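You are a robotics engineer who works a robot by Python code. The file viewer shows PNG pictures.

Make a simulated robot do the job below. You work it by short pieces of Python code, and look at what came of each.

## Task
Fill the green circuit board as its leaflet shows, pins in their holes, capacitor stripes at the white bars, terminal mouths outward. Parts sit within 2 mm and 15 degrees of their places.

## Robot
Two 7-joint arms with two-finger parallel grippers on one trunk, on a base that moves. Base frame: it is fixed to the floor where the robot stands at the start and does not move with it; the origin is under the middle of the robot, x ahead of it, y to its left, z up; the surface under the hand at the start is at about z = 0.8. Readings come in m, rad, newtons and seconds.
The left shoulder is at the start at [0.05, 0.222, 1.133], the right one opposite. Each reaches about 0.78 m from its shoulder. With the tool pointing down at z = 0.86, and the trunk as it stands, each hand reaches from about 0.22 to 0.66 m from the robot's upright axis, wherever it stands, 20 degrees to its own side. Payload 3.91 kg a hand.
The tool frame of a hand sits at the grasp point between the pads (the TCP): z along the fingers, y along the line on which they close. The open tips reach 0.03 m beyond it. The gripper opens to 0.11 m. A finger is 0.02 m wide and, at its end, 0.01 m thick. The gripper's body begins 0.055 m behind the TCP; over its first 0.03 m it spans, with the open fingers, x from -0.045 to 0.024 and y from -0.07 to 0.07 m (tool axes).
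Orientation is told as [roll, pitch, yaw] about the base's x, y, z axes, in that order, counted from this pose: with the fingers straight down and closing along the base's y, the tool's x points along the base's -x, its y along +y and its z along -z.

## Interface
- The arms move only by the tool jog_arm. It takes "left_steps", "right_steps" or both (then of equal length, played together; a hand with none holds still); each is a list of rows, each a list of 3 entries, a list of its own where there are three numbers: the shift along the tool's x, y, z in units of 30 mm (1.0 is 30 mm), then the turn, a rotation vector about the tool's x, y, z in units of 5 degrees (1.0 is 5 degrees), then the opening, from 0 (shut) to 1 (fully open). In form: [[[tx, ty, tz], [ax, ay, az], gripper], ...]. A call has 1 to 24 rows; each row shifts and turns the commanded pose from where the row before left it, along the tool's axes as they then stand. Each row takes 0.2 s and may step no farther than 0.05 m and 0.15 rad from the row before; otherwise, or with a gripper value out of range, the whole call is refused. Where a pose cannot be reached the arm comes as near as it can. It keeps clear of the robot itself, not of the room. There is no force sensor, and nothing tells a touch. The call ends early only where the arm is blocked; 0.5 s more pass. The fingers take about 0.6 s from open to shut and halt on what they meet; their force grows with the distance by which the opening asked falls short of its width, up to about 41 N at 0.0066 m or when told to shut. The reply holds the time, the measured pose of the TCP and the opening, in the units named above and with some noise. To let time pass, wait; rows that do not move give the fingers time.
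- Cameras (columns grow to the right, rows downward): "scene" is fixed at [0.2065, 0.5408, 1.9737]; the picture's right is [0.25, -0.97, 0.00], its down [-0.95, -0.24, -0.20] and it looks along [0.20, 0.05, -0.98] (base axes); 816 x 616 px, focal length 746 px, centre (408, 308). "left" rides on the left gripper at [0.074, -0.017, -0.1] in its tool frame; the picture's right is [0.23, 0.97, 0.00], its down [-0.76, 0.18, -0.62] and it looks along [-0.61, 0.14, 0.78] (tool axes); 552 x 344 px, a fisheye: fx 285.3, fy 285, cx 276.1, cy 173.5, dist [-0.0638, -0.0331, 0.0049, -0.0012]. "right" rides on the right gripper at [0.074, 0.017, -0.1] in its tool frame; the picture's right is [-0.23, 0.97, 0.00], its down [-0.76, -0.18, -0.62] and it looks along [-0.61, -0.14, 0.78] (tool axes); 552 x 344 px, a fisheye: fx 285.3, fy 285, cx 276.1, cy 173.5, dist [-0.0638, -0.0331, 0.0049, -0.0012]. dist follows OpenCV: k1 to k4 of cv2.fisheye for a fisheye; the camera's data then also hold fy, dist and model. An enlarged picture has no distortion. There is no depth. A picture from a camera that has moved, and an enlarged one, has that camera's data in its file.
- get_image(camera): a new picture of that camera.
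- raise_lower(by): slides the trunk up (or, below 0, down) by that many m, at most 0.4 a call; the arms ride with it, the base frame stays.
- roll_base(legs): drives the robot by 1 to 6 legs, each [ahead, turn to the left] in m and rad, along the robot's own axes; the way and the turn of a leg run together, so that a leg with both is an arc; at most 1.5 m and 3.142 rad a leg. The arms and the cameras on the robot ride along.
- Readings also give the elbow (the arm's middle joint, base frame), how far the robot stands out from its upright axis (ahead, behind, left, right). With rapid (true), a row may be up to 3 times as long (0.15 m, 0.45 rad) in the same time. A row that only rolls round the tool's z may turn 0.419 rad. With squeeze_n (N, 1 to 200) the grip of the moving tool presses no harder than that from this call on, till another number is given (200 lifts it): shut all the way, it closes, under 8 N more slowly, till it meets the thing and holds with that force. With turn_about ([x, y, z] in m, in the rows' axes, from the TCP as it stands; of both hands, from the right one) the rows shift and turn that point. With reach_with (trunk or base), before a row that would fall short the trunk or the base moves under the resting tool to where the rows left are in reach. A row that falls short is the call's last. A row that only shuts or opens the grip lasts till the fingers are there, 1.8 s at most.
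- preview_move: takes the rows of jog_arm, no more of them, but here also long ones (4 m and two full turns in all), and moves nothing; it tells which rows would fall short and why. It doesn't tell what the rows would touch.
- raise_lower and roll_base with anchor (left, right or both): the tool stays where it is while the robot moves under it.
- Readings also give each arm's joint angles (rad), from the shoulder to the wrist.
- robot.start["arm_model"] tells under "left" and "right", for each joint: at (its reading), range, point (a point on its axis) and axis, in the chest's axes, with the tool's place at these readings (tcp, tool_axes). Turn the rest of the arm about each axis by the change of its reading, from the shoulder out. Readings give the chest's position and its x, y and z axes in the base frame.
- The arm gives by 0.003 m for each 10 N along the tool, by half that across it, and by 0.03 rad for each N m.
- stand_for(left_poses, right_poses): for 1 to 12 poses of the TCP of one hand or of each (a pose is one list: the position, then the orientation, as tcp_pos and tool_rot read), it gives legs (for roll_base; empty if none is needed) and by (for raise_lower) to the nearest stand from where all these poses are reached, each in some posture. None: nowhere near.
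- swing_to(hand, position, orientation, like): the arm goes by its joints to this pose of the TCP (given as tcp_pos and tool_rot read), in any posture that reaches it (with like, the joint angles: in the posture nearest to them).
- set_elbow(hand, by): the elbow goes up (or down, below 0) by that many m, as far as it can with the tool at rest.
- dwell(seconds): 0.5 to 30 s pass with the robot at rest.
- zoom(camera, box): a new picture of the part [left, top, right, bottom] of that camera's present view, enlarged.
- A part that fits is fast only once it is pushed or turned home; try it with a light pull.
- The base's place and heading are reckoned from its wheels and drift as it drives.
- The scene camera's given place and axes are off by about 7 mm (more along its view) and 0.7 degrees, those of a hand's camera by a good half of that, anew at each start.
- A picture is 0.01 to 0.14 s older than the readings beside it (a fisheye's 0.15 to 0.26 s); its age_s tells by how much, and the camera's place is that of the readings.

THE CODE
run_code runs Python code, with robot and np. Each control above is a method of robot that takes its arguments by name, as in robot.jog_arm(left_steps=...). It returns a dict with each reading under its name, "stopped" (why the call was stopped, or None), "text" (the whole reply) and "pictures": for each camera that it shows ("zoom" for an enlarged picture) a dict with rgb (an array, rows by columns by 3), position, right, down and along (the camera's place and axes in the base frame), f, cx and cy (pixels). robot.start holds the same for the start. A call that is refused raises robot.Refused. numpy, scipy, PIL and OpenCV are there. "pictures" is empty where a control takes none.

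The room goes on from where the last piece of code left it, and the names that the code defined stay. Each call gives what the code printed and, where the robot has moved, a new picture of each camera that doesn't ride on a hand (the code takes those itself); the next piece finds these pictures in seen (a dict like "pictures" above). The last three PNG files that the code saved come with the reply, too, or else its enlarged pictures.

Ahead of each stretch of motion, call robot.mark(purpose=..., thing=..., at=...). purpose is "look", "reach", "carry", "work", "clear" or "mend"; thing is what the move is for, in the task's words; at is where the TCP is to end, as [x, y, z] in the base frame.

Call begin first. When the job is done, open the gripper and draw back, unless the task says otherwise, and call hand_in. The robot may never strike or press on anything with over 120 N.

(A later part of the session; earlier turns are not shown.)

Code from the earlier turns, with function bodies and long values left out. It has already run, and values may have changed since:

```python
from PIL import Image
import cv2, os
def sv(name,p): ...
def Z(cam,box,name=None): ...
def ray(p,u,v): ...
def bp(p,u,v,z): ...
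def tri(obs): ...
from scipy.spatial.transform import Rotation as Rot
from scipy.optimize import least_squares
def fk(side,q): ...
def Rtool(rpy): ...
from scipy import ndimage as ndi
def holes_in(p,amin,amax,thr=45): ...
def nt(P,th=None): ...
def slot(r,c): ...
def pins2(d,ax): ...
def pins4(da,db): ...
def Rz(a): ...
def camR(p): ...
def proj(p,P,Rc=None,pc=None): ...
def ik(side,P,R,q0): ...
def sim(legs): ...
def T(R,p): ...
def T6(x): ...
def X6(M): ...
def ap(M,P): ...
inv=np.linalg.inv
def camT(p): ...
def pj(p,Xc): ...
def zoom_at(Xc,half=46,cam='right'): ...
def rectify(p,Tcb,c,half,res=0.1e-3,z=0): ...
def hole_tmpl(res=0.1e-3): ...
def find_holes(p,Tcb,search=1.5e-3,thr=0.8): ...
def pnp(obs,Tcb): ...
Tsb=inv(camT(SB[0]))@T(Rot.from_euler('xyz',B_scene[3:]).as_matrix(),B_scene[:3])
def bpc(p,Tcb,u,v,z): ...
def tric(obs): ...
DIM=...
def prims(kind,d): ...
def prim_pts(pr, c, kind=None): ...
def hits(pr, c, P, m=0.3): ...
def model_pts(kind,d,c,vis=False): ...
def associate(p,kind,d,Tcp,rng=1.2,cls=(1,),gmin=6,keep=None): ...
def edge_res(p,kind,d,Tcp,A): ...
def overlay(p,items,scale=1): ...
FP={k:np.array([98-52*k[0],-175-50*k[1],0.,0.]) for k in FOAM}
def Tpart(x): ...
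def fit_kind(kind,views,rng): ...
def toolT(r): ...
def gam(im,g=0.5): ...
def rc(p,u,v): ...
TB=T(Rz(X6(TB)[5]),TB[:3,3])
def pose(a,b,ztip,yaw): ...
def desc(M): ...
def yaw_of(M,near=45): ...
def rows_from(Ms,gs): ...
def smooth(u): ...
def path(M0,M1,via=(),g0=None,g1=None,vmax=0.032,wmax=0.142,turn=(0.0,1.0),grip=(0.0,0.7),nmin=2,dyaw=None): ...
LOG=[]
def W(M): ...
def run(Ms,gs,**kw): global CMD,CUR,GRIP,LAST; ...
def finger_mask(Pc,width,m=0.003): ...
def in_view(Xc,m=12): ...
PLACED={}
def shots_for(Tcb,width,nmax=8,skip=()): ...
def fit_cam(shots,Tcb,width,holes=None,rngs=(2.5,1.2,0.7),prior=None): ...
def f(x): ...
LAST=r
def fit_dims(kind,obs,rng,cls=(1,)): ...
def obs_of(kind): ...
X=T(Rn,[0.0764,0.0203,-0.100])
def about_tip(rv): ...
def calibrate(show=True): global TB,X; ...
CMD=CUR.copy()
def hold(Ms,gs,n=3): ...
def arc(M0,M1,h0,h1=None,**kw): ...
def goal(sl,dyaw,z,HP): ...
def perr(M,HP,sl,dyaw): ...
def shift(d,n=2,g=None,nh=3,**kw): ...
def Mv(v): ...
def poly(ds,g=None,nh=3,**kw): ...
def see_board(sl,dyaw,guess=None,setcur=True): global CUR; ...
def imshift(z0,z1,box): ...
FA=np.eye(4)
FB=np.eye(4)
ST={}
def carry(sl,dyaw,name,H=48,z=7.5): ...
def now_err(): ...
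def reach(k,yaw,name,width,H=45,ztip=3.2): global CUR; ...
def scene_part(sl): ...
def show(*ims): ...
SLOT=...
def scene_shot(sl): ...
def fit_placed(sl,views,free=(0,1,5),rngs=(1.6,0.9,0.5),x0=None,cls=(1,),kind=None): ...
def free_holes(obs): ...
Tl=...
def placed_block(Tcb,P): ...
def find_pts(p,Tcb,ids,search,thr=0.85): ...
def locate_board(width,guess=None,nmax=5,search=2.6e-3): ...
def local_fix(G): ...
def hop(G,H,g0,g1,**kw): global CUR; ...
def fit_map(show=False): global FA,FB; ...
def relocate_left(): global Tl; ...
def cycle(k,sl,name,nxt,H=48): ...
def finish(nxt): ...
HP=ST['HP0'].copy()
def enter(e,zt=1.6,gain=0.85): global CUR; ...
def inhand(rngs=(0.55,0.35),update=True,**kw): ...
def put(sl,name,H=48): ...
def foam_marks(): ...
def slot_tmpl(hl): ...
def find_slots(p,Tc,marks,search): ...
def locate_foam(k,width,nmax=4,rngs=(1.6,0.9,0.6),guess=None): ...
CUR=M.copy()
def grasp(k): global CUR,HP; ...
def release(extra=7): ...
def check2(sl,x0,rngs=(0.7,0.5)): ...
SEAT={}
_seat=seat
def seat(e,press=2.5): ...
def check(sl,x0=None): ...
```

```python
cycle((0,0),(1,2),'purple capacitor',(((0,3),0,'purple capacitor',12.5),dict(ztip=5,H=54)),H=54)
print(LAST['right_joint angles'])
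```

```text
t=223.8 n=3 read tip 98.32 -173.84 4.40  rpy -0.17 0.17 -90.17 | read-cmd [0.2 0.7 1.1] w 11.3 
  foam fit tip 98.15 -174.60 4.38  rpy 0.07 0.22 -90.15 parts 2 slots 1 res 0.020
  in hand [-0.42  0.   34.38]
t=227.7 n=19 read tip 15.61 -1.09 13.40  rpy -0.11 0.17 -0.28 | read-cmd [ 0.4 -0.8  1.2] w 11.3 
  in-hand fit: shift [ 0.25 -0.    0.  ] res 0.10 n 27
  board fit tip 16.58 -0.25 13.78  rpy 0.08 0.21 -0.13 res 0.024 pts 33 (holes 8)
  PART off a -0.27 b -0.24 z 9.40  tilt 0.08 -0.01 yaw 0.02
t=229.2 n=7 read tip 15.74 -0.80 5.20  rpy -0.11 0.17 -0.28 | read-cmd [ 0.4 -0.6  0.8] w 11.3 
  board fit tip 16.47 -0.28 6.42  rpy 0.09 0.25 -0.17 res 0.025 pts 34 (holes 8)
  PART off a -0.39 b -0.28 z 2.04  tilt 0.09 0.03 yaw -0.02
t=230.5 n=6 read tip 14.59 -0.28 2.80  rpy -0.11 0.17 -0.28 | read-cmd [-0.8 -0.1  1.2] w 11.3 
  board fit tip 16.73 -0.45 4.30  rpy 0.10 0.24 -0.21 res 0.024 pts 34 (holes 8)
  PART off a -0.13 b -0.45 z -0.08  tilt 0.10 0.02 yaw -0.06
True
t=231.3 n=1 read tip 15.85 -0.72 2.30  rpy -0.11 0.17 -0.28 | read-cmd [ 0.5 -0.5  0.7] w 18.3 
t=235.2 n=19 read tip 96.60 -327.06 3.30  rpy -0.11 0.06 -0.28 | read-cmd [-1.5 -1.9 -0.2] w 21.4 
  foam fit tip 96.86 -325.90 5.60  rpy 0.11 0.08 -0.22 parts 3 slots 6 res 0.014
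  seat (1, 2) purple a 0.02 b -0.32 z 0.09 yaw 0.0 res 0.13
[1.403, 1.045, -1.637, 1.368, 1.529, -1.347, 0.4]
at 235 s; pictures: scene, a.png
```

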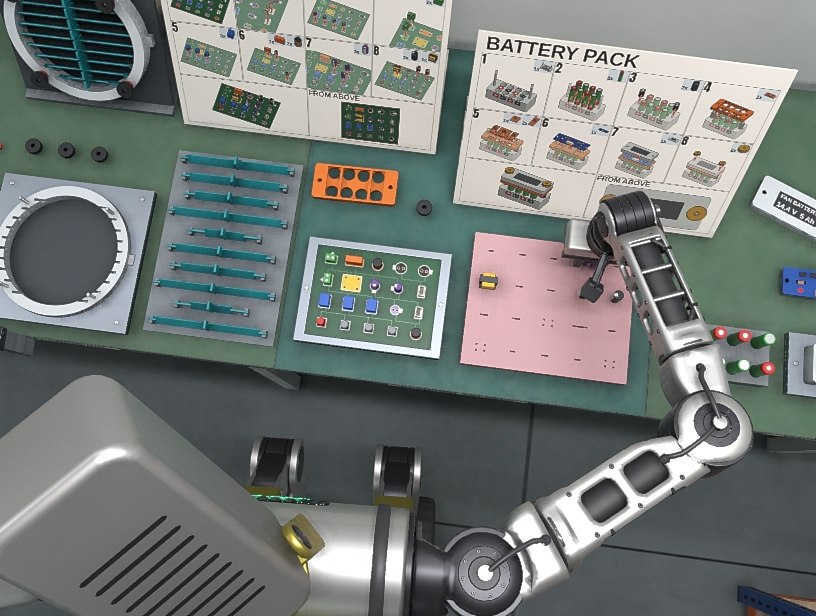

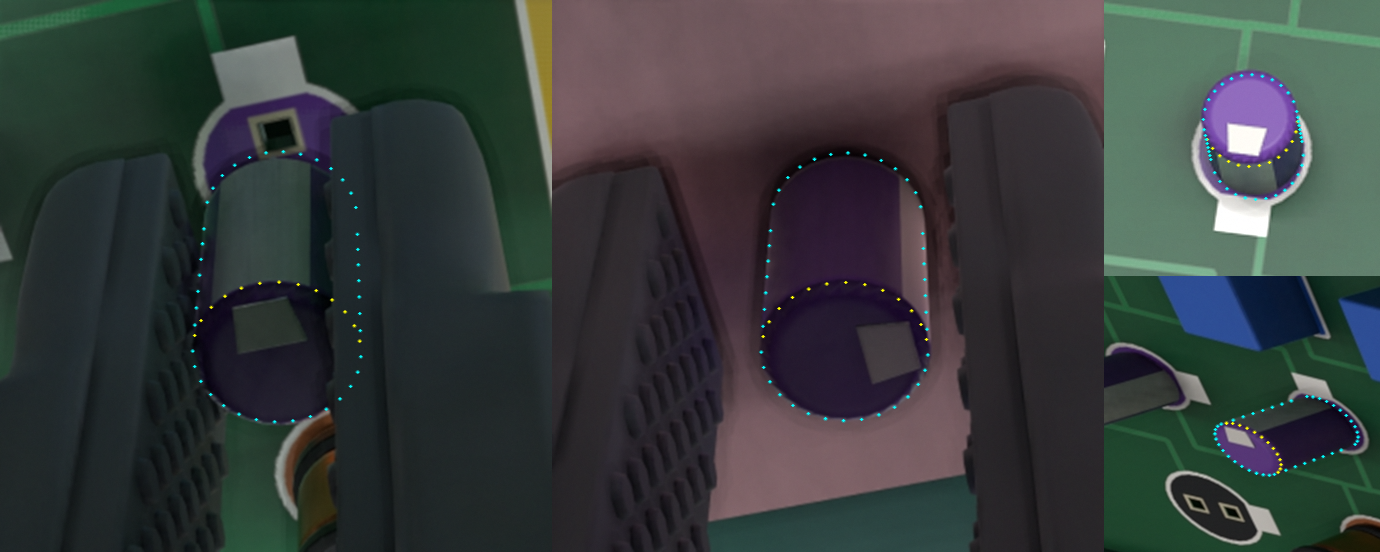

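```python
cycle((0,3),(2,3),'purple capacitor',(((1,3),180,'black capacitor',16),dict(ztip=8,H=60)),H=56)
print(LAST['right_joint angles'])
```

```text
t=236.4 n=3 read tip 96.69 -325.26 4.70  rpy -0.11 0.06 -0.28 | read-cmd [-1.4 -1.   1.2] w 11.3 
  foam fit tip 97.00 -324.82 5.49  rpy 0.12 0.11 -0.24 parts 3 slots 6 res 0.010
  in hand [-1.01  0.   35.49]
t=241.5 n=24 read tip -16.22 -37.75 14.50  rpy -0.40 0.11 179.76 | read-cmd [ 0.5 -0.7  1.3] w 11.3 
  in-hand fit: shift [ 0.21 -0.11  0.  ] res 0.12 n 26
  board fit tip -15.94 -36.72 14.90  rpy -0.15 0.10 179.71 res 0.023 pts 35 (holes 7)
  PART off a 0.27 b 0.41 z 9.41  tilt 0.15 0.01 yaw -0.05
t=243.5 n=7 read tip -17.34 -37.37 7.50  rpy -0.34 0.00 179.70 | read-cmd [-0.4 -0.   2.1] w 11.3 
  board fit tip -16.56 -37.72 7.66  rpy -0.17 0.04 179.67 res 0.021 pts 32 (holes 6)
  PART off a -0.35 b -0.59 z 2.17  tilt 0.17 0.06 yaw -0.08
t=244.8 n=6 read tip -15.96 -36.30 4.70  rpy -0.34 0.11 179.70 | read-cmd [1.  1.  2.1] w 11.3 
  board fit tip -15.82 -37.44 5.20  rpy -0.11 -0.01 179.68 res 0.021 pts 34 (holes 7)
  PART off a 0.38 b -0.32 z -0.29  tilt 0.11 0.12 yaw -0.08
True
t=245.4 n=1 read tip -15.06 -38.31 3.00  rpy -0.34 0.11 179.70 | read-cmd [ 1.9 -1.   0.4] w 18.3 
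t=249.2 n=18 read tip 46.66 -325.45 6.60  rpy -0.52 -0.06 179.99 | read-cmd [-0.2 -0.6  0.2] w 25.4 
  foam fit tip 46.85 -324.88 8.40  rpy -0.21 0.05 179.97 parts 3 slots 6 res 0.019
  seat (2, 3) purple a 0.06 b -0.03 z -0.02 yaw 0.0 res 0.18
[1.457, 1.204, -1.717, 1.621, 1.524, -1.318, -2.649]
at 249 s; pictures: scene, a.png
```

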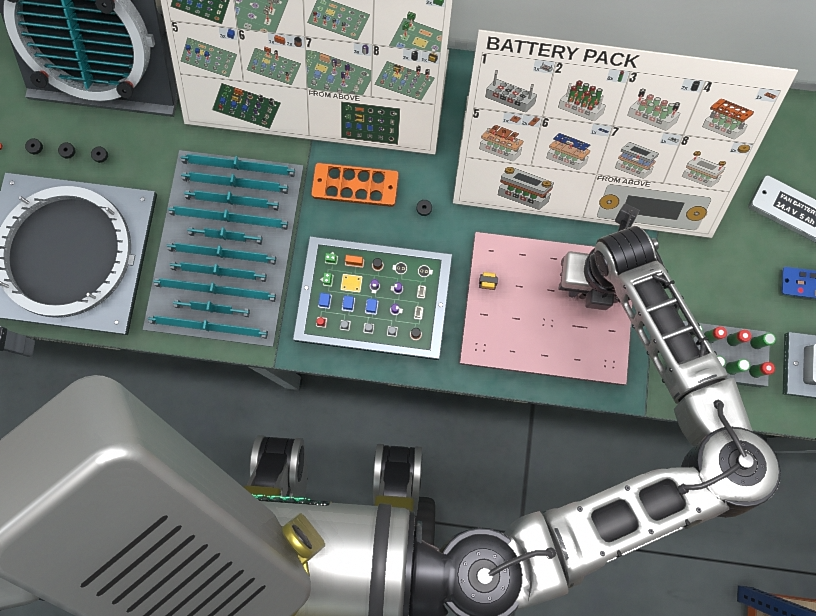

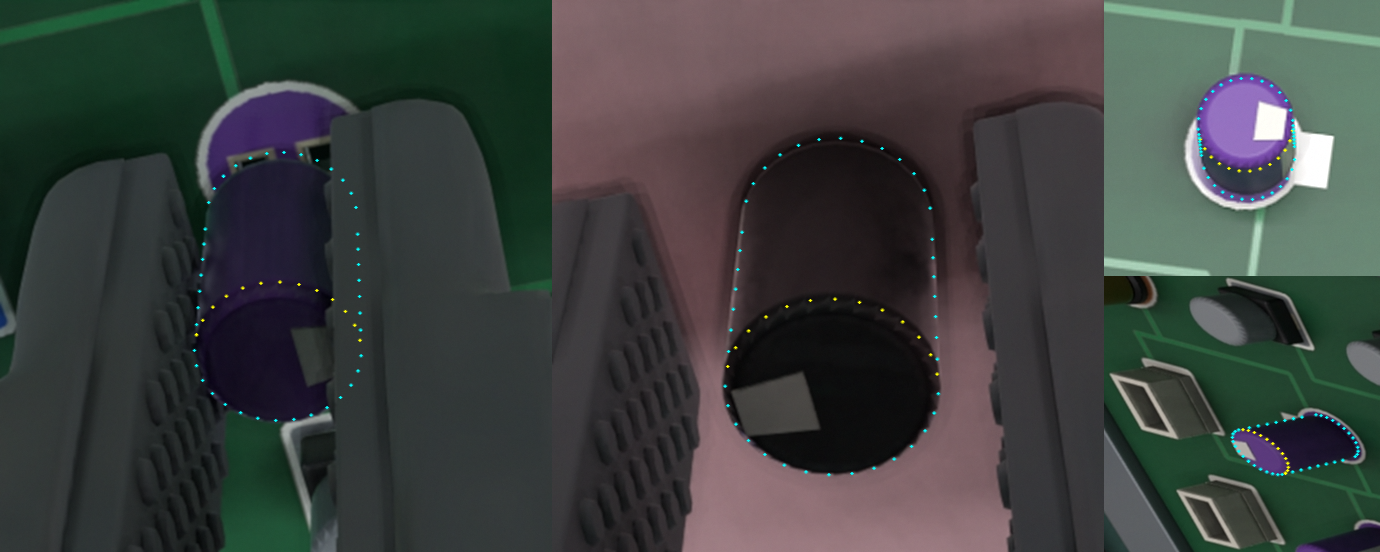

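```python
cycle((1,3),(0,4),'black capacitor',(((1,4),0,'black capacitor',16),dict(ztip=8,H=60)),H=62)
print(LAST['right_joint angles'])
```

```text
t=250.2 n=1 read tip 46.66 -325.45 6.40  rpy -0.52 -0.06 179.99 | read-cmd [-0.2 -0.6  0. ] w 14.6 
  foam fit tip 46.86 -324.80 8.32  rpy -0.25 0.04 179.95 parts 3 slots 6 res 0.017
  in hand [-0.86  0.   38.32]
t=255.4 n=24 read tip 48.94 -74.52 18.20  rpy -0.11 0.17 -0.05 | read-cmd [-0.2 -0.4  2.5] w 14.6 
  in-hand fit: shift [-0.07 -0.01  0.  ] res 0.08 n 28
  board fit tip 49.81 -73.81 17.87  rpy 0.06 0.30 0.11 res 0.043 pts 30 (holes 6)
  PART off a -0.31 b 0.19 z 9.54  tilt 0.06 0.26 yaw 0.15
t=257.4 n=7 read tip 49.41 -73.62 13.50  rpy -0.23 0.06 0.07 | read-cmd [-0.   0.7  5.7] w 14.6 
  held up by 5.7
  board fit tip 50.17 -75.13 13.43  rpy 0.04 0.23 0.10 res 0.020 pts 30 (holes 6)
  PART off a 0.06 b -1.13 z 5.11  tilt 0.04 0.19 yaw 0.14
pins may not be in
False
[1.477, 0.63, -1.714, 1.682, 1.473, -1.388, 1.131]
at 257 s; pictures: scene, a.png
```

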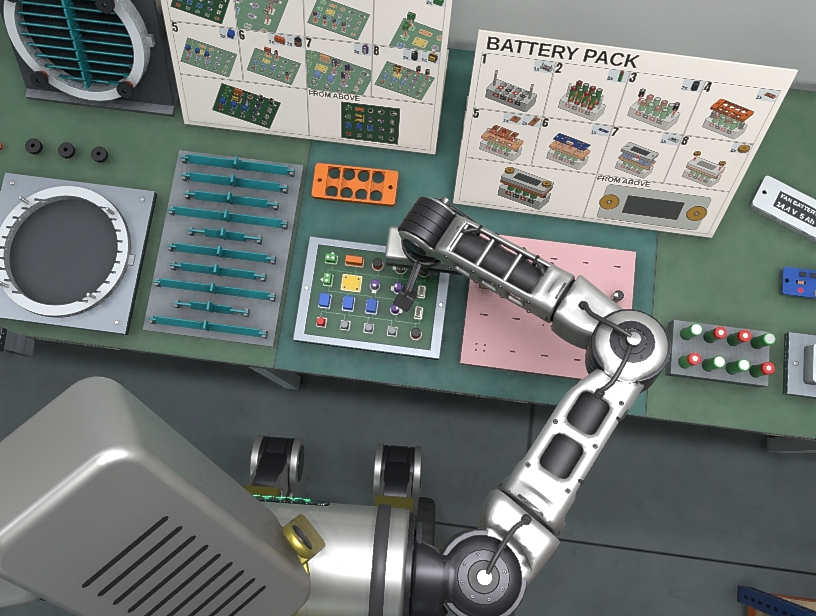

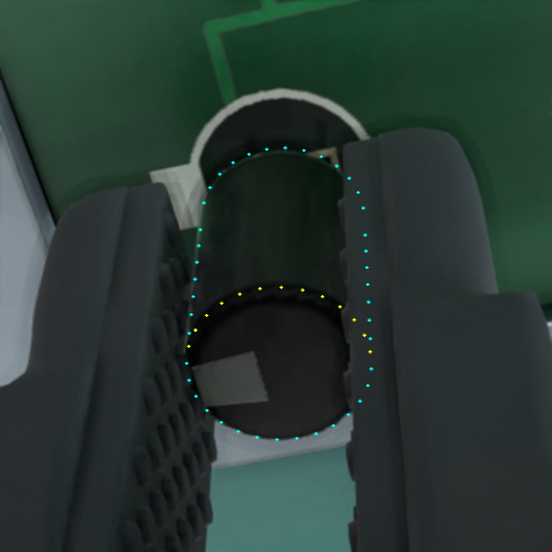

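```python
z=inhand(update=False)
robot.mark(purpose='mend',thing='black capacitor',at=W(goal((0,4),180,0,HP)))
CUR=T(CUR[:3,:3],CUR[:3,3]-[0,0,0.0035])
poly([[0,0,3],[0,0.1,5.5],[0,0.7,5.8]])
z2=inhand(update=False);M,e,a=see_board((0,4),180)
show(overlay(z,[('black',DIM['black'],inv(X)@HP)]),overlay(z2,[('black',DIM['black'],inv(X)@HP)]))
```

```text
in-hand fit: shift [-0.06 -0.03  0.  ] res 0.11 n 27
t=258.7 n=6 read tip 48.28 -73.25 16.70  rpy -0.11 0.17 0.07 | read-cmd [-1.2  0.3  3.1] w 14.6 
  in-hand fit: shift [-0.06 -0.05  0.  ] res 0.13 n 27
  board fit tip 50.07 -74.14 17.00  rpy 0.09 0.33 0.10 res 0.029 pts 31 (holes 6)
  PART off a -0.04 b -0.14 z 8.68  tilt 0.09 0.29 yaw 0.14
at 259 s; pictures: scene, a.png
```

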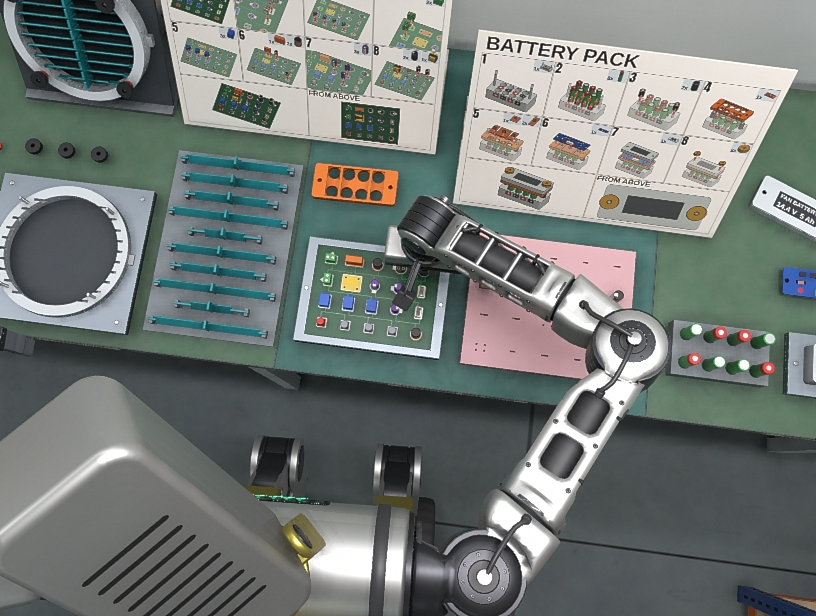

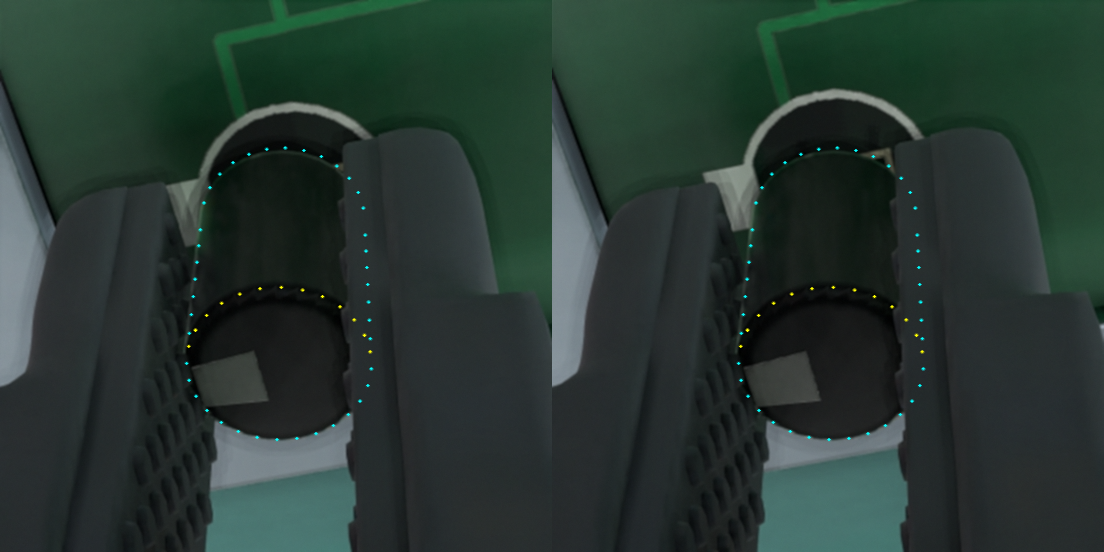

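```python
def gap_now(): return ((inv(TB)@toolT(LAST))[2,3]-CMD[2,3])*1000
def enter(e,zt=1.8,gain=0.85):
    global CUR
    g0=gap_now();d=-np.array(e[:2])*gain;d=np.where(abs(d)>0.25,d,0);dz=zt-e[2];z1=min(0,7.2-e[2])
    poly([[d[0],d[1],z1],[d[0],d[1],z1+(dz-z1)*.35],[d[0],d[1],z1+(dz-z1)*.75],[d[0],d[1],dz]])
    gap=gap_now()-g0;G=CUR.copy()
    if gap>2.0: G[2,3]+=gap/1000;print('  held up by',round(gap,1))
    M,e,a=see_board(ST['sl'],ST['dyaw'],guess=G)
    if e[2]>3.8: LOG[-1]['press']=True
    return e
e=enter(e)
if e[2]<3.6 and abs(e[:2]).max()<1.3:
    e=seat(e)
    if abs(e[2])<1: finish((((1,4),0,'black capacitor',16),dict(ztip=8,H=60)))
```

```text
t=260.2 n=7 read tip 48.98 -74.23 8.00  rpy -0.11 0.17 0.07 | read-cmd [-0.5 -0.6  1.3] w 14.6 
  board fit tip 49.91 -74.19 9.06  rpy 0.09 0.32 0.11 res 0.019 pts 29 (holes 6)
  PART off a -0.21 b -0.18 z 0.74  tilt 0.09 0.28 yaw 0.16
t=261.5 n=6 read tip 51.22 -73.96 7.40  rpy -0.11 0.17 0.07 | read-cmd [ 1.8 -0.4  2.2] w 14.6 
  board fit tip 50.76 -74.49 8.02  rpy 0.08 0.26 0.07 res 0.021 pts 30 (holes 6)
  PART off a 0.65 b -0.49 z -0.30  tilt 0.08 0.22 yaw 0.12
t=262.1 n=1 read tip 51.22 -73.96 7.30  rpy -0.11 0.17 0.07 | read-cmd [ 1.8 -0.4  2.1] w 21.5 
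t=265.8 n=18 read tip 45.79 -376.57 7.30  rpy -0.11 0.06 0.07 | read-cmd [-0.8 -1.2  0.8] w 24.7 
  foam fit tip 45.28 -376.24 9.64  rpy 0.04 0.12 0.12 parts 1 slots 4 res 0.008
  seat (0, 4) black a 0.19 b 0.08 z -0.38 yaw 0.0 res 0.18
at 266 s; pictures: scene, a.png
```

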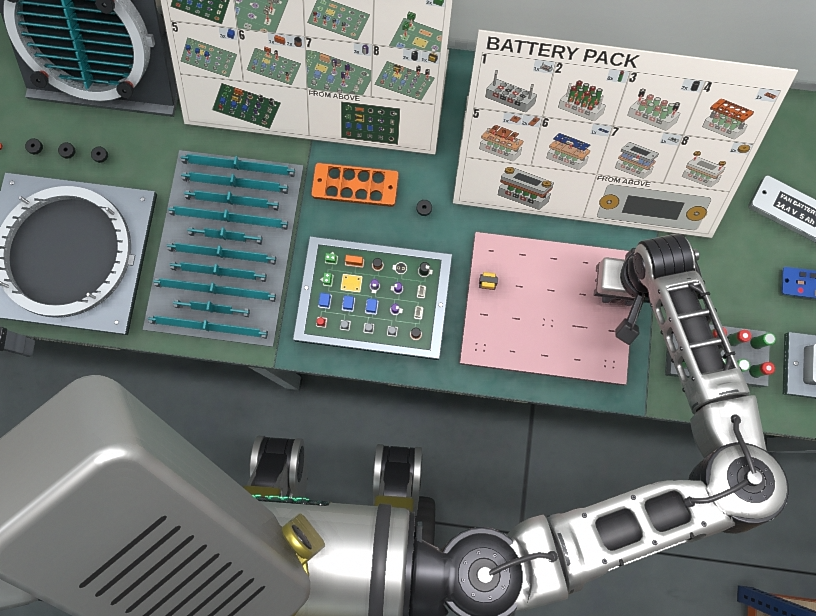

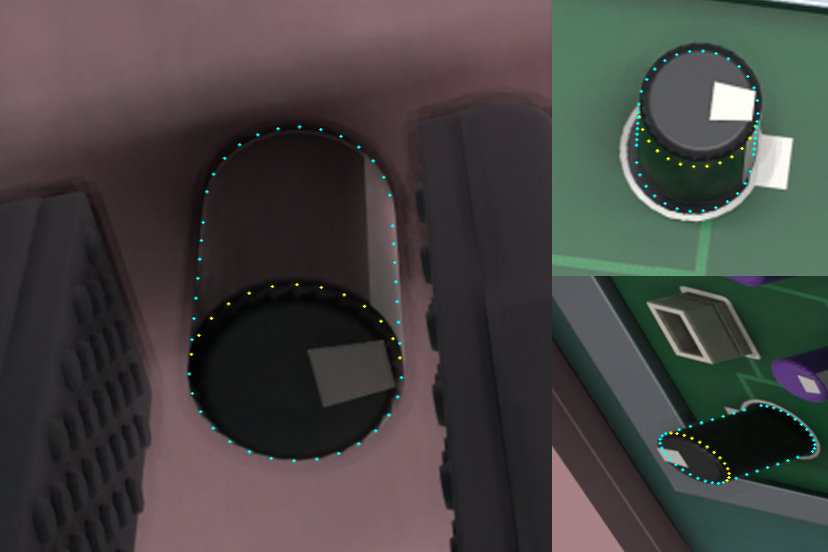

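```python
cycle((1,4),(0,3),'black capacitor',(((1,0),0,'transformer',28),dict(ztip=8,H=62)),H=64)
```

```text
t=267.1 n=3 read tip 46.12 -375.30 8.10  rpy -0.11 0.06 0.07 | read-cmd [-0.5 -1.2  1.6] w 14.5 
  foam fit tip 45.47 -374.66 9.31  rpy 0.06 0.09 0.09 parts 1 slots 4 res 0.033
  in hand [-0.54  0.   39.31]
t=271.0 n=19 read tip 48.58 -38.18 19.80  rpy -0.11 0.17 0.07 | read-cmd [-0.8 -1.2  3.2] w 14.5 
  in-hand fit: shift [ 0.04 -0.05  0.  ] res 0.10 n 28
  board fit tip 50.10 -37.95 19.81  rpy 0.10 0.22 0.05 res 0.025 pts 28 (holes 4)
  PART off a -0.44 b -0.98 z 10.50  tilt 0.09 0.12 yaw -0.04
t=272.5 n=7 read tip 50.38 -36.96 10.90  rpy -0.11 0.06 0.07 | read-cmd [ 0.6 -0.7  3. ] w 14.5 
  board fit tip 51.01 -36.81 11.42  rpy 0.09 0.21 0.07 res 0.023 pts 28 (holes 4)
  PART off a 0.47 b 0.16 z 2.11  tilt 0.09 0.12 yaw -0.02
t=273.8 n=6 read tip 50.02 -36.52 7.00  rpy -0.11 0.06 0.07 | read-cmd [ 0.3 -0.3  1.9] w 14.5 
  board fit tip 50.99 -36.56 8.80  rpy 0.07 0.20 0.06 res 0.023 pts 28 (holes 4)
  PART off a 0.45 b 0.41 z -0.51  tilt 0.07 0.11 yaw -0.03
True
t=274.4 n=1 read tip 50.89 -35.91 6.10  rpy -0.11 0.06 0.07 | read-cmd [1.2 0.3 1. ] w 21.8 
t=276.9 n=12 read tip 45.65 -178.05 8.10  rpy -0.11 0.06 -0.05 | read-cmd [ 0.2 -2.8  1.7] w 36.6 
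  foam fit tip 38.05 -173.42 19.55  rpy 0.12 0.07 -0.09 parts 1 slots 0 res -1.000
  seat (0, 3) black a 0.41 b 0.32 z -0.28 yaw 0.0 res 0.22
at 277 s; pictures: scene, a.png
```

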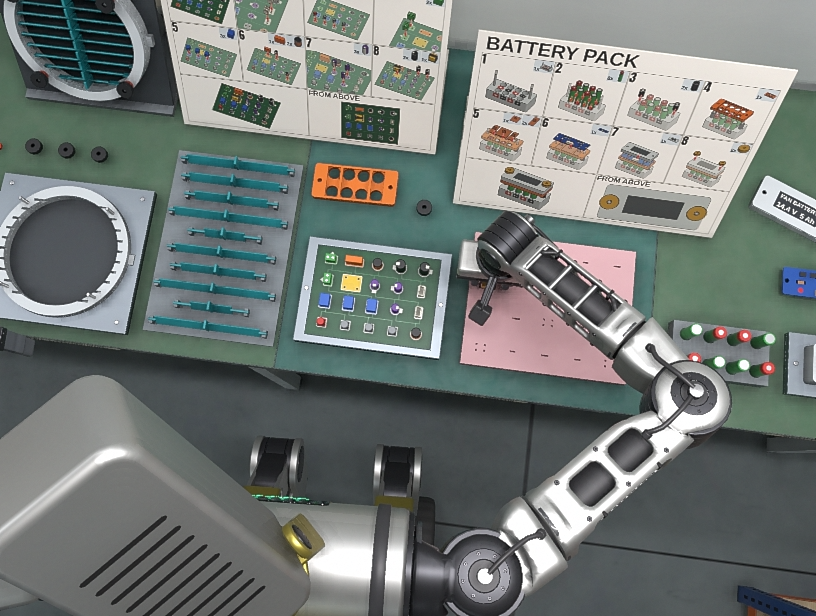

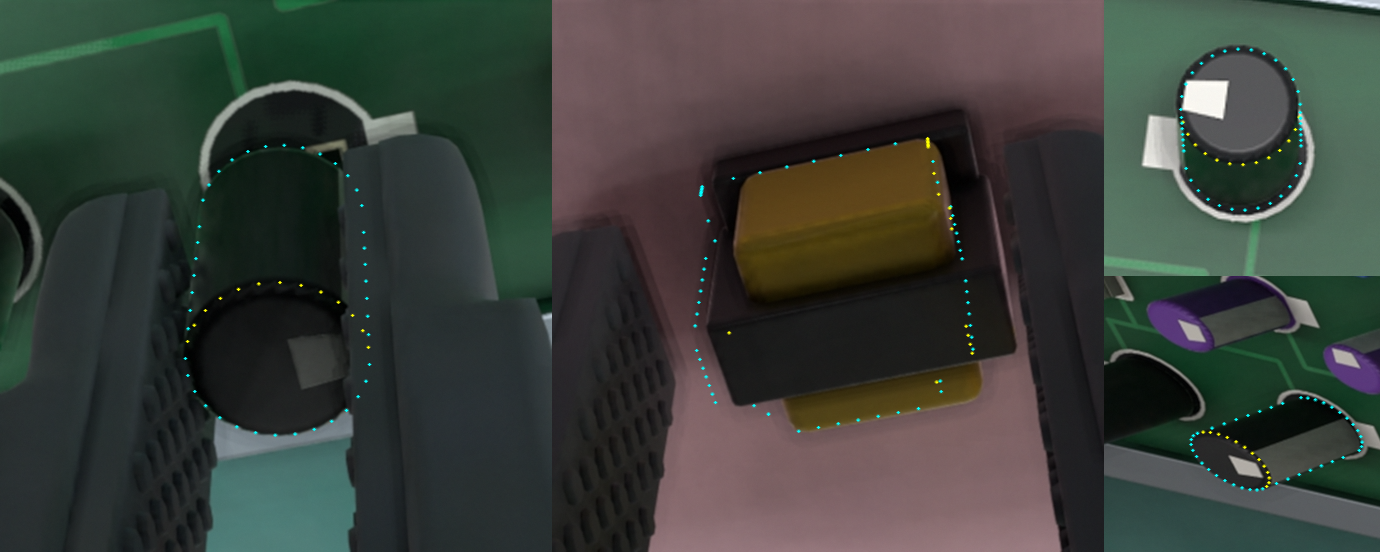

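```python
LOG[-1].pop('vis');print(desc(FA@CMD@FB),LAST['chest position'])
rd=inv(TB)@toolT(LAST);G=T(rd[:3,:3],rd[:3,3]+[0,0.0007,0.0012])
M,sh=locate_foam((1,0),LAST['right_width'],rngs=(1.3,.8,.5),guess=G);Tc=inv(M@X)
show(overlay(sh[0][1],[('trafo',DIM['trafo'],Tc@Tpart(FP[(1,0)]))]),gam(sh[0][1]['rgb'],.6))
```

```text
tip 45.98 -175.00 8.01  rpy -0.00 0.00 0.00 [0.0393, 0.6724, 1.1342]
  foam fit tip 45.75 -178.06 8.79  rpy 0.12 0.08 0.01 parts 1 slots 4 res 0.020
at 277 s; pictures: a.png
```

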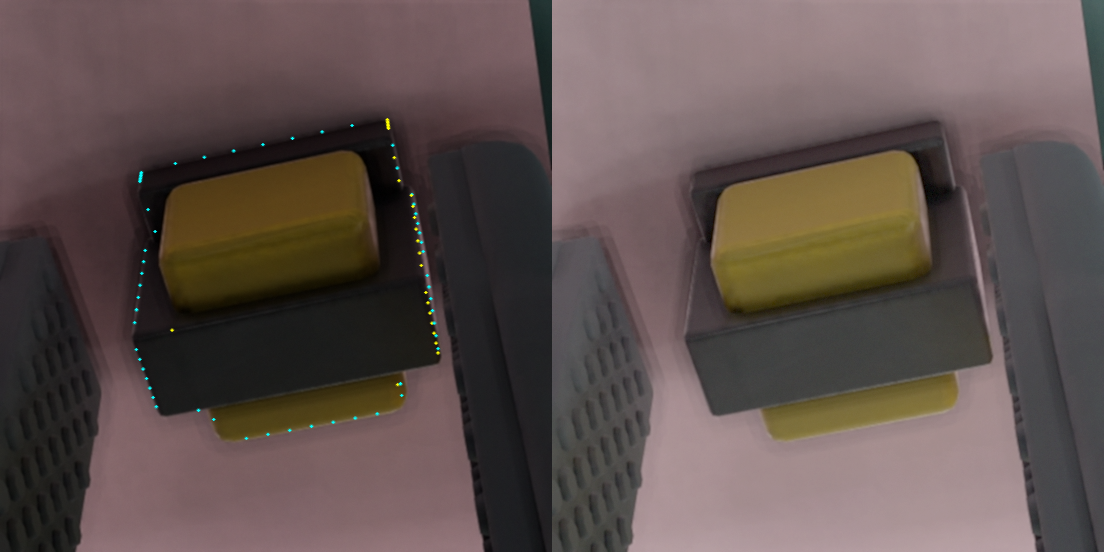

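```python
r=robot.dwell(seconds=0.5);LAST=r;rd=inv(TB)@toolT(r);print(desc(rd),r['chest position'])
G=T(rd[:3,:3],rd[:3,3]+[0,0.0003,0.0008])
M,sh=locate_foam((1,0),LAST['right_width'],rngs=(1.6,.8,.5),guess=G);CUR=M.copy()
```

```text
tip 45.67 -177.85 8.30  rpy -0.11 0.06 0.07 [0.0393, 0.6724, 1.1342]
  foam fit tip 45.61 -177.53 8.97  rpy 0.08 0.10 -0.00 parts 1 slots 4 res 0.007
at 277 s; pictures: scene, 973_zoom.png, 974_zoom.png, 975_zoom.png
```

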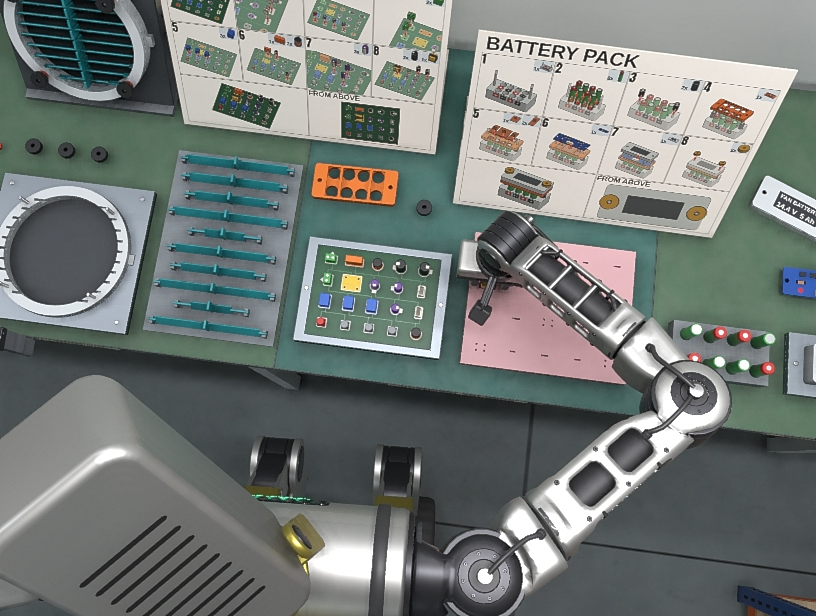

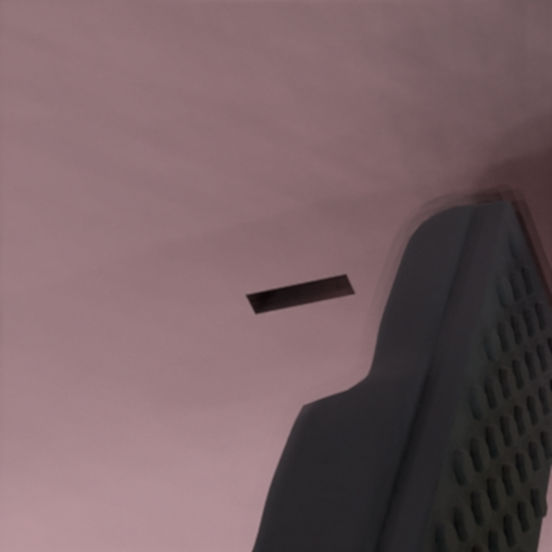

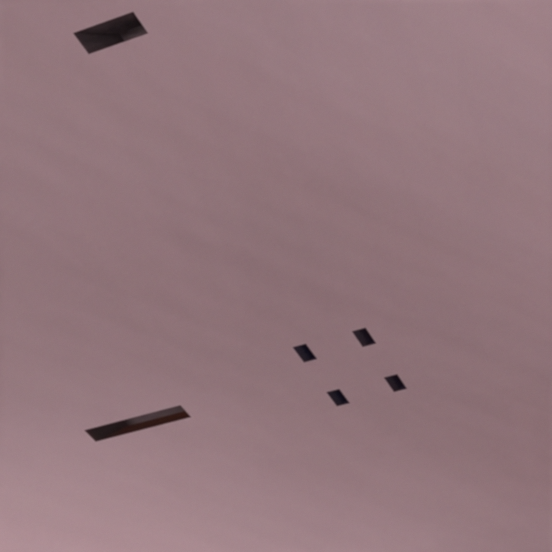

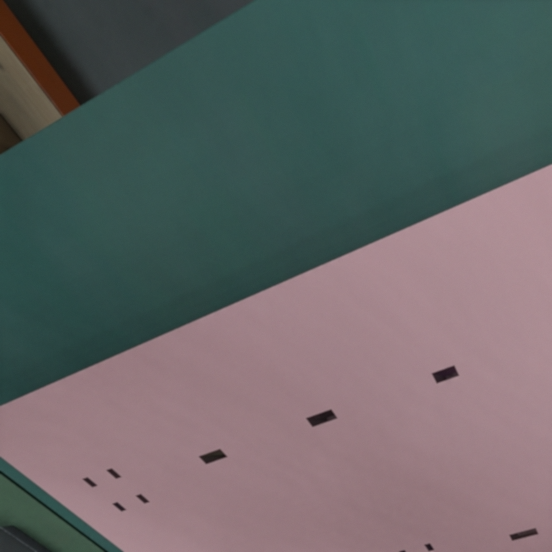

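```python
poly([[0.2,1.2,0],[0.3,2.2,0]],nh=2)
M,sh=locate_foam((1,0),LAST['right_width'],rngs=(1.6,.8,.5));CUR=M.copy();LOG[-1]['vis']=M.copy()
grasp((1,0))
im=carry((1,1),0,'transformer',H=64,z=8.5);show(im)
```

```text
t=278.3 n=4 read tip 46.52 -174.62 8.20  rpy -0.11 0.06 0.07 | read-cmd [ 0.7 -1.6  1.8] w 36.6 
  foam fit tip 46.42 -174.94 9.12  rpy 0.07 0.08 0.01 parts 1 slots 4 res 0.010
t=279.1 n=1 read tip 46.42 -174.61 8.20  rpy -0.11 0.06 0.07 | read-cmd [ 0.6 -1.6  1.8] w 26.9 
  foam fit tip 46.28 -174.92 9.13  rpy 0.10 0.08 0.03 parts 1 slots 5 res 0.015
  in hand [ 0.26  0.   39.13]
t=282.2 n=15 read tip 16.51 34.92 18.10  rpy -0.11 0.00 0.07 | read-cmd [ 0.8 -1.9  1.6] w 26.9 
  in-hand fit: shift [0.92 0.53 0.  ] res 0.13 n 43
  board fit tip 17.73 35.95 18.88  rpy 0.07 0.17 0.01 res 0.034 pts 24 (holes 0)
  PART off a -0.48 b -0.51 z 9.75  tilt 0.07 0.09 yaw 0.01
at 282 s; pictures: scene, a.png
```

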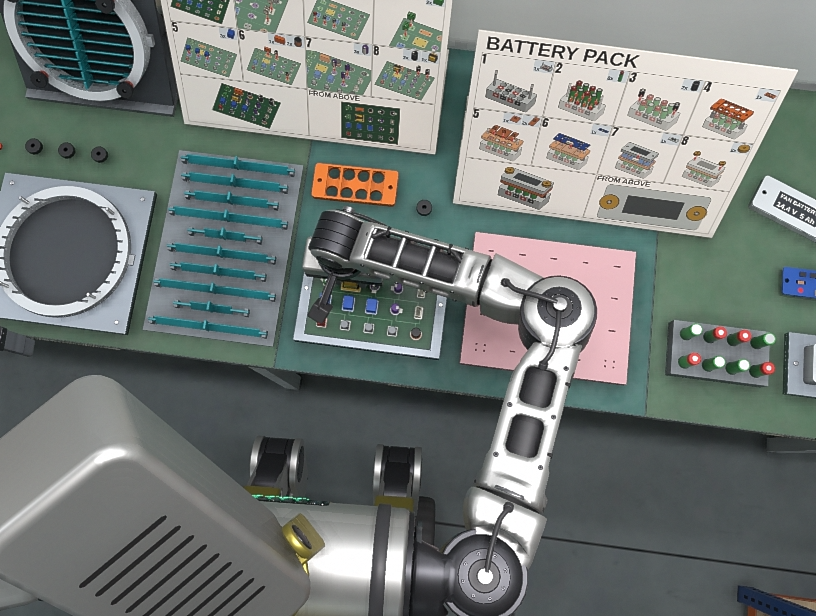

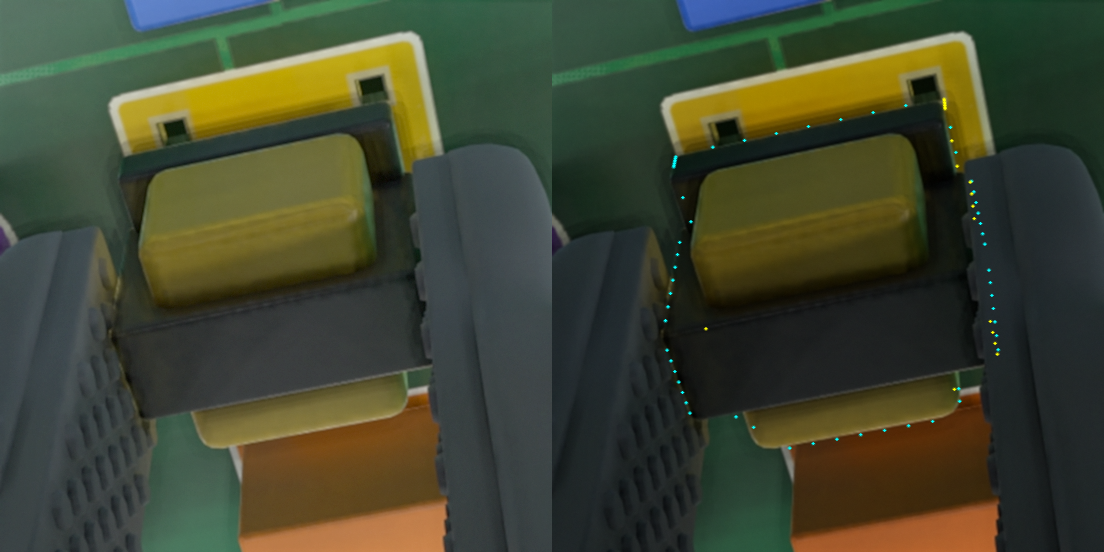

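```python
zg,zn=ST['zg'],ST['z'];H0=ST['HP0']
def warp(src,dst):
    v,u=np.mgrid[0:552,0:552].astype(np.float32)+.5
    return cv2.remap(src['rgb'],((u-dst['cx'])/dst['f']*src['f']+src['cx']-.5).astype(np.float32),((v-dst['cy'])/dst['f']*src['f']+src['cy']-.5).astype(np.float32),cv2.INTER_LINEAR)
zw=dict(zn,rgb=warp(zg,zn))
Image.fromarray(np.hstack([cv2.resize(gam(overlay(q,[('trafo',DIM['trafo'],inv(X)@H0)]),.7),None,fx=1.4,fy=1.4) for q in(zw,zn)])).save('a.png')
for box in[(150,130,380,200),(190,365,420,455),(130,200,390,340)]: print(imshift(zw,zn,box))
```

```text
(np.int64(0), -9.18, 0.88)
(np.int64(-8), -25.0, 0.75)
(np.int64(2), -10.28, 0.95)
at 282 s; pictures: a.png
```

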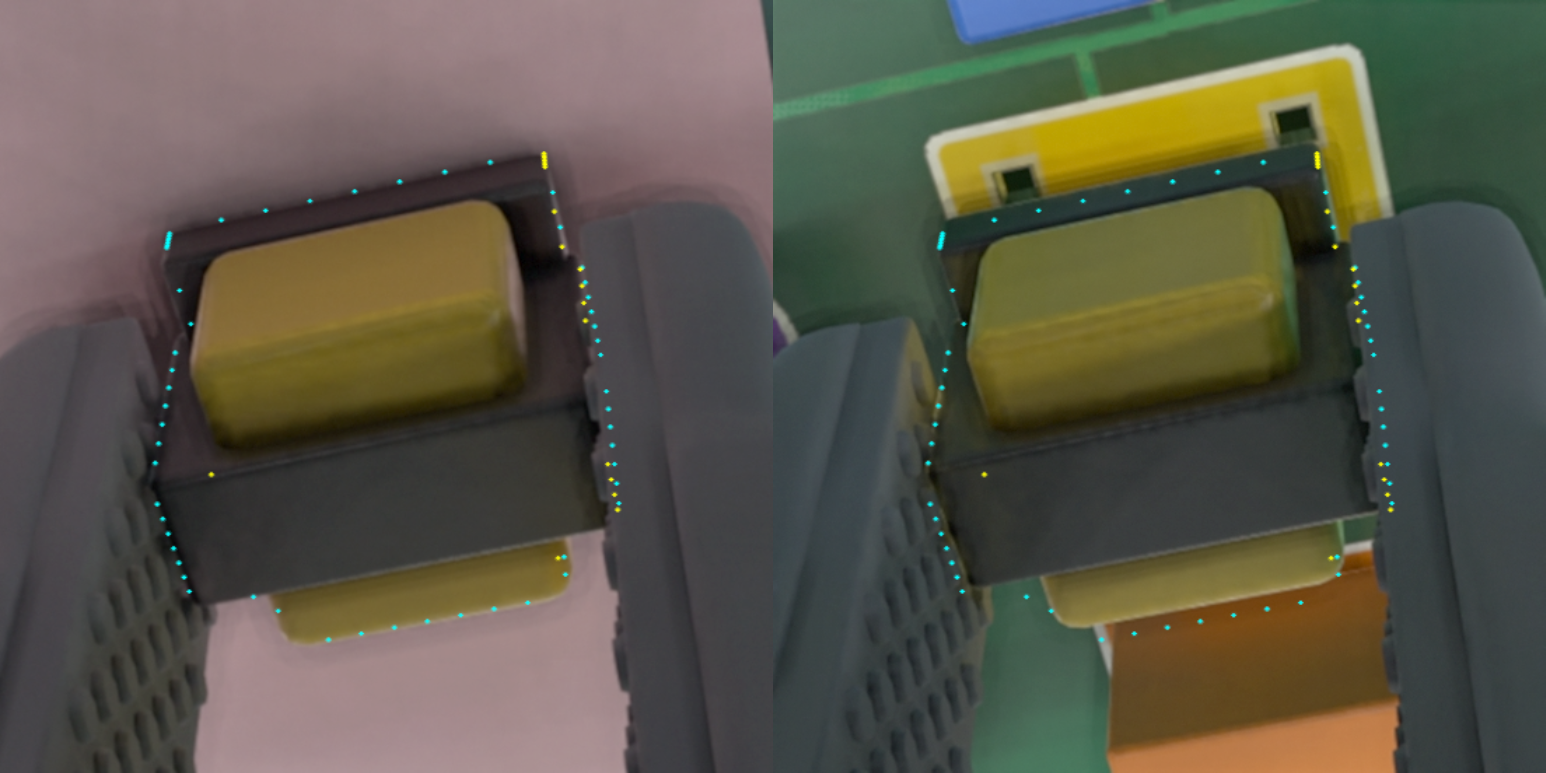

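```python
def pmatch(a,b,c,h=16,R=20):
    A=np.log(a['rgb'].astype(np.float32)+8);B=np.log(b['rgb'].astype(np.float32)+8)
    A=A[...,0]+A[...,1]-1.0*A[...,2];B=B[...,0]+B[...,1]-1.0*B[...,2]
    t=A[c[1]-h:c[1]+h,c[0]-h:c[0]+h];m=cv2.matchTemplate(B[c[1]-h-R:c[1]+h+R,c[0]-h-R:c[0]+h+R],t,cv2.TM_CCOEFF_NORMED);j,k=np.unravel_index(m.argmax(),m.shape)
    if j in(0,2*R) or k in(0,2*R): return None
    dj=(m[j-1,k]-m[j+1,k])/(2*(m[j-1,k]-2*m[j,k]+m[j+1,k]));dk=(m[j,k-1]-m[j,k+1])/(2*(m[j,k-1]-2*m[j,k]+m[j,k+1]))
    return np.array([k+dk-R,j+dj-R,m.max()])
def local_pt(c,z):
    Ti=inv(inv(X)@H0);d=Ti[:3,:3]@rc(zn,*c);o=Ti[:3,3];return o+d*(z/1000-o[2])/d[2]
pts=[((156,184),5),((352,146),5),((160,314),18.5),((368,276),18.5),((203,428),19.5),((398,392),19.5),((140,262),18)]
O=[]
for c,z in pts:
    m=pmatch(zw,zn,c,h=12);print(c,m,(local_pt(c,z)*1000).round(1))
    if m is not None and m[2]>0.9: O.append((local_pt(c,z),np.array(c)+m[:2]))
def mkH(x): return T(Rot.from_rotvec([0,np.radians(x[3]),0]).as_matrix()@H0[:3,:3],H0[:3,3]+x[:3]/1000)
f=lambda x:np.concatenate([pj(zn,ap(inv(X)@mkH(x),P))[0]-uv for P,uv in O])
s=least_squares(f,np.zeros(4));print(s.x,s.fun.round(2),np.sqrt(np.diag(inv(s.jac.T@s.jac)))*0.5)
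for fr in([0,1],[1,2],[0,1,3],[0,1,2]):
    def g(y): x=np.zeros(4);x[fr]=y;return f(x)
    s2=least_squares(g,np.zeros(len(fr)));print(fr,s2.x,s2.fun.std().round(2))
```

```text
(156, 184) [  1.3073 -10.0283   0.9707] [-10.6  -9.1   5. ]
(352, 146) [ 0.0507 -9.6963  0.9417] [-10.2   9.1   5. ]
(160, 314) [-6.8204 -9.9124  0.8936] [-5.  -9.3 18.5]
(368, 276) [  0.1724 -11.7218   0.9549] [-4.7  9.1 18.5]
(203, 428) [ 13.2938 -14.7929   0.9816] [ 6.9 -8.6 19.5]
(398, 392) [ -6.0752 -11.9361   0.9469] [ 7.   9.3 19.5]
(140, 262) [ 2.9456 -8.9191  0.9905] [-10.1  -9.6  18. ]
[-0.7122 -0.2029  4.1135  1.9899] [ 2.35  0.02 -0.92  0.36 -0.45  2.07 -8.96 -0.53  4.9  -2.63  2.86  0.58] [0.1134 0.0351 0.1895 0.2265]
[0, 1] [1.0342 0.4299] 4.66
[1, 2] [0.1268 1.9315] 3.84
[0, 1, 3] [1.2922 0.4392 0.9372] 4.62
[0, 1, 2] [-1.0654 -0.1667  3.7652] 3.55
at 282 s; pictures: none, as the robot has not moved
```

```python
def edge_at(im,c,n,off,R=4,L=8):
    n=np.array(n,float);n/=np.linalg.norm(n);t=np.array([-n[1],n[0]]);s=np.arange(-R-3,R+3.01,.25)+off
    Xs=(np.array(c)+s[None,:,None]*n+np.arange(-L,L+1)[:,None,None]*t-.5).astype(np.float32)
    pr=cv2.remap(gam(im['rgb'],.6).astype(np.float32),Xs[...,0],Xs[...,1],cv2.INTER_LINEAR).mean(0)
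    g=np.linalg.norm(ndi.gaussian_filter1d(pr,4,axis=0,order=1),axis=1)[12:-12];j=g.argmax();return s[12:-12][j],g[j]*4,n
up=(0.2,0.98);side=(0.98,-0.2)
E=[('base bottom',(190,150),up,0,-9),('base bottom',(330,120),up,0,-9),('coil bottom',(200,169),up,4,-9),('coil bottom',(310,148),up,4,-9),
('core far',(240,417),up,22,-11),('core far',(360,393),up,22,-11),('coil far',(250,452),up,19.5,-12),('coil far',(360,434),up,19.5,-12),
('coil/core',(220,311),up,19.5,-11),('coil/core',(320,291),up,19.5,-11)]
O=[]
for nm,c,n,z,o in E:
    a,ga,nn=edge_at(zw,c,n,0,R=5);b,gb,_=edge_at(zn,c,n,a+o,R=4);print(nm,a,b,b-a,round(ga,1),round(gb,1));O.append((local_pt(np.array(c)+a*nn,z),np.array(c)+b*nn,nn))
for nm,c,n,z in[('far coil L',(199,437),(0.93,-0.37),18.5),('far coil R',(406,398),(1,-0.05),18.5),('near coil L',(141,228),(0.99,0.15),12),('near coil R',(366,182),(0.97,-0.25),10),('base L',(124,205),(0.97,-0.2),2.8),('base R',(397,150),(0.98,-0.17),1)]:
    a,ga,nn=edge_at(zw,c,n,0,R=5,L=5);b,gb,_=edge_at(zn,np.array(c)+[0,-10],n,a,R=6,L=5);print(nm,a,b,b-a,round(ga,1),round(gb,1));O.append((local_pt(np.array(c)+a*nn,z),np.array(c)+[0,-10]+b*nn,nn))
f=lambda x:np.array([(pj(zn,ap(inv(X)@mkH(x),P))[0]-uv)@n for P,uv,n in O])
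for fr in([0,1],[1,2],[0,1,3],[0,1,2],[0,1,2,3]):
    def g(y): x=np.zeros(4);x[fr]=y;return f(x)
    s2=least_squares(g,np.zeros(len(fr)),loss='soft_l1',f_scale=0.5);print(fr,s2.x,s2.fun.round(1))
```

```text
base bottom 1.75 -6.25 -8.0 9.9 12.7
base bottom 1.0 -7.0 -8.0 10.9 19.8
coil bottom 3.0 -6.75 -9.75 35.1 36.7
coil bottom 0.5 -9.0 -9.5 33.0 34.5
core far -0.5 -13.0 -12.5 11.3 13.5
core far -2.5 -11.75 -9.25 15.4 17.9
coil far 1.75 -8.25 -10.0 15.5 31.1
coil far -1.25 -10.5 -9.25 17.2 38.8
coil/core 5.0 -4.5 -9.5 5.0 6.6
coil/core -0.5 -12.0 -11.5 5.6 5.9
far coil L -2.0 -3.5 -1.5 17.1 19.7
far coil R 0.5 -0.5 -1.0 19.5 17.8
near coil L -0.75 1.75 2.5 49.6 41.6
near coil R 2.75 2.0 -0.75 50.9 34.9
base L -2.0 -0.25 1.75 5.7 5.3
base R -1.5 -1.75 -0.25 21.2 27.1
[0, 1] [0.9649 0.1745] [-1.7 -1.8 -0.  -0.4  3.4  0.   1.4  0.6 -0.3  1.6  0.1  0.8 -3.7  0.5 -3.1  0. ]
[1, 2] [0.0171 1.6971] [ 0.2  0.1  1.6  1.3  1.8 -1.6 -0.7 -1.5 -0.5  1.4  2.9  0.4 -0.7  0.2 -0.2 -0.6]
[0, 1, 3] [ 0.7667  0.1833 -0.9064] [-0.4 -0.6  0.6  0.2  2.4 -1.   1.5  0.6 -1.8  0.  -0.2  0.8 -3.6  0.7 -2.6  0.2]
[0, 1, 2] [0.258  0.0673 1.2274] [-0.2 -0.3  1.2  0.9  2.3 -1.1 -0.  -0.9 -0.4  1.6  2.2  0.6 -1.4  0.4 -0.9 -0.3]
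[0, 1, 2, 3] [ 0.3254  0.0865  0.9504 -0.5198] [-0.1 -0.2  1.1  0.7  1.8 -1.6  0.1 -0.7 -1.4  0.4  1.5  0.5 -2.   0.4 -1.2 -0.2]
at 282 s; pictures: none, as the robot has not moved
```

```python
HP=mkH(np.array([0.4,0.07,1.15,0]));e=now_err();print(e)
e=enter(e,zt=2.0,gain=0.85)
zz=zoom_at(ap(inv(X),ap(HP,[0,0,0.01])),46);show(gam(zz['rgb'],.7),overlay(zz,[('trafo',DIM['trafo'],inv(X)@HP)]))
```

```text
[ 0.0384 -0.969   8.5987]
t=283.7 n=7 read tip 16.21 36.46 11.20  rpy -0.11 0.11 0.07 | read-cmd [ 0.5 -1.1  1.3] w 26.9 
  board fit tip 16.93 36.96 12.43  rpy 0.09 0.14 0.00 res 0.028 pts 24 (holes 0)
  PART off a -0.76 b 0.05 z 2.15  tilt 0.09 0.06 yaw 0.00
at 284 s; pictures: scene, a.png
```

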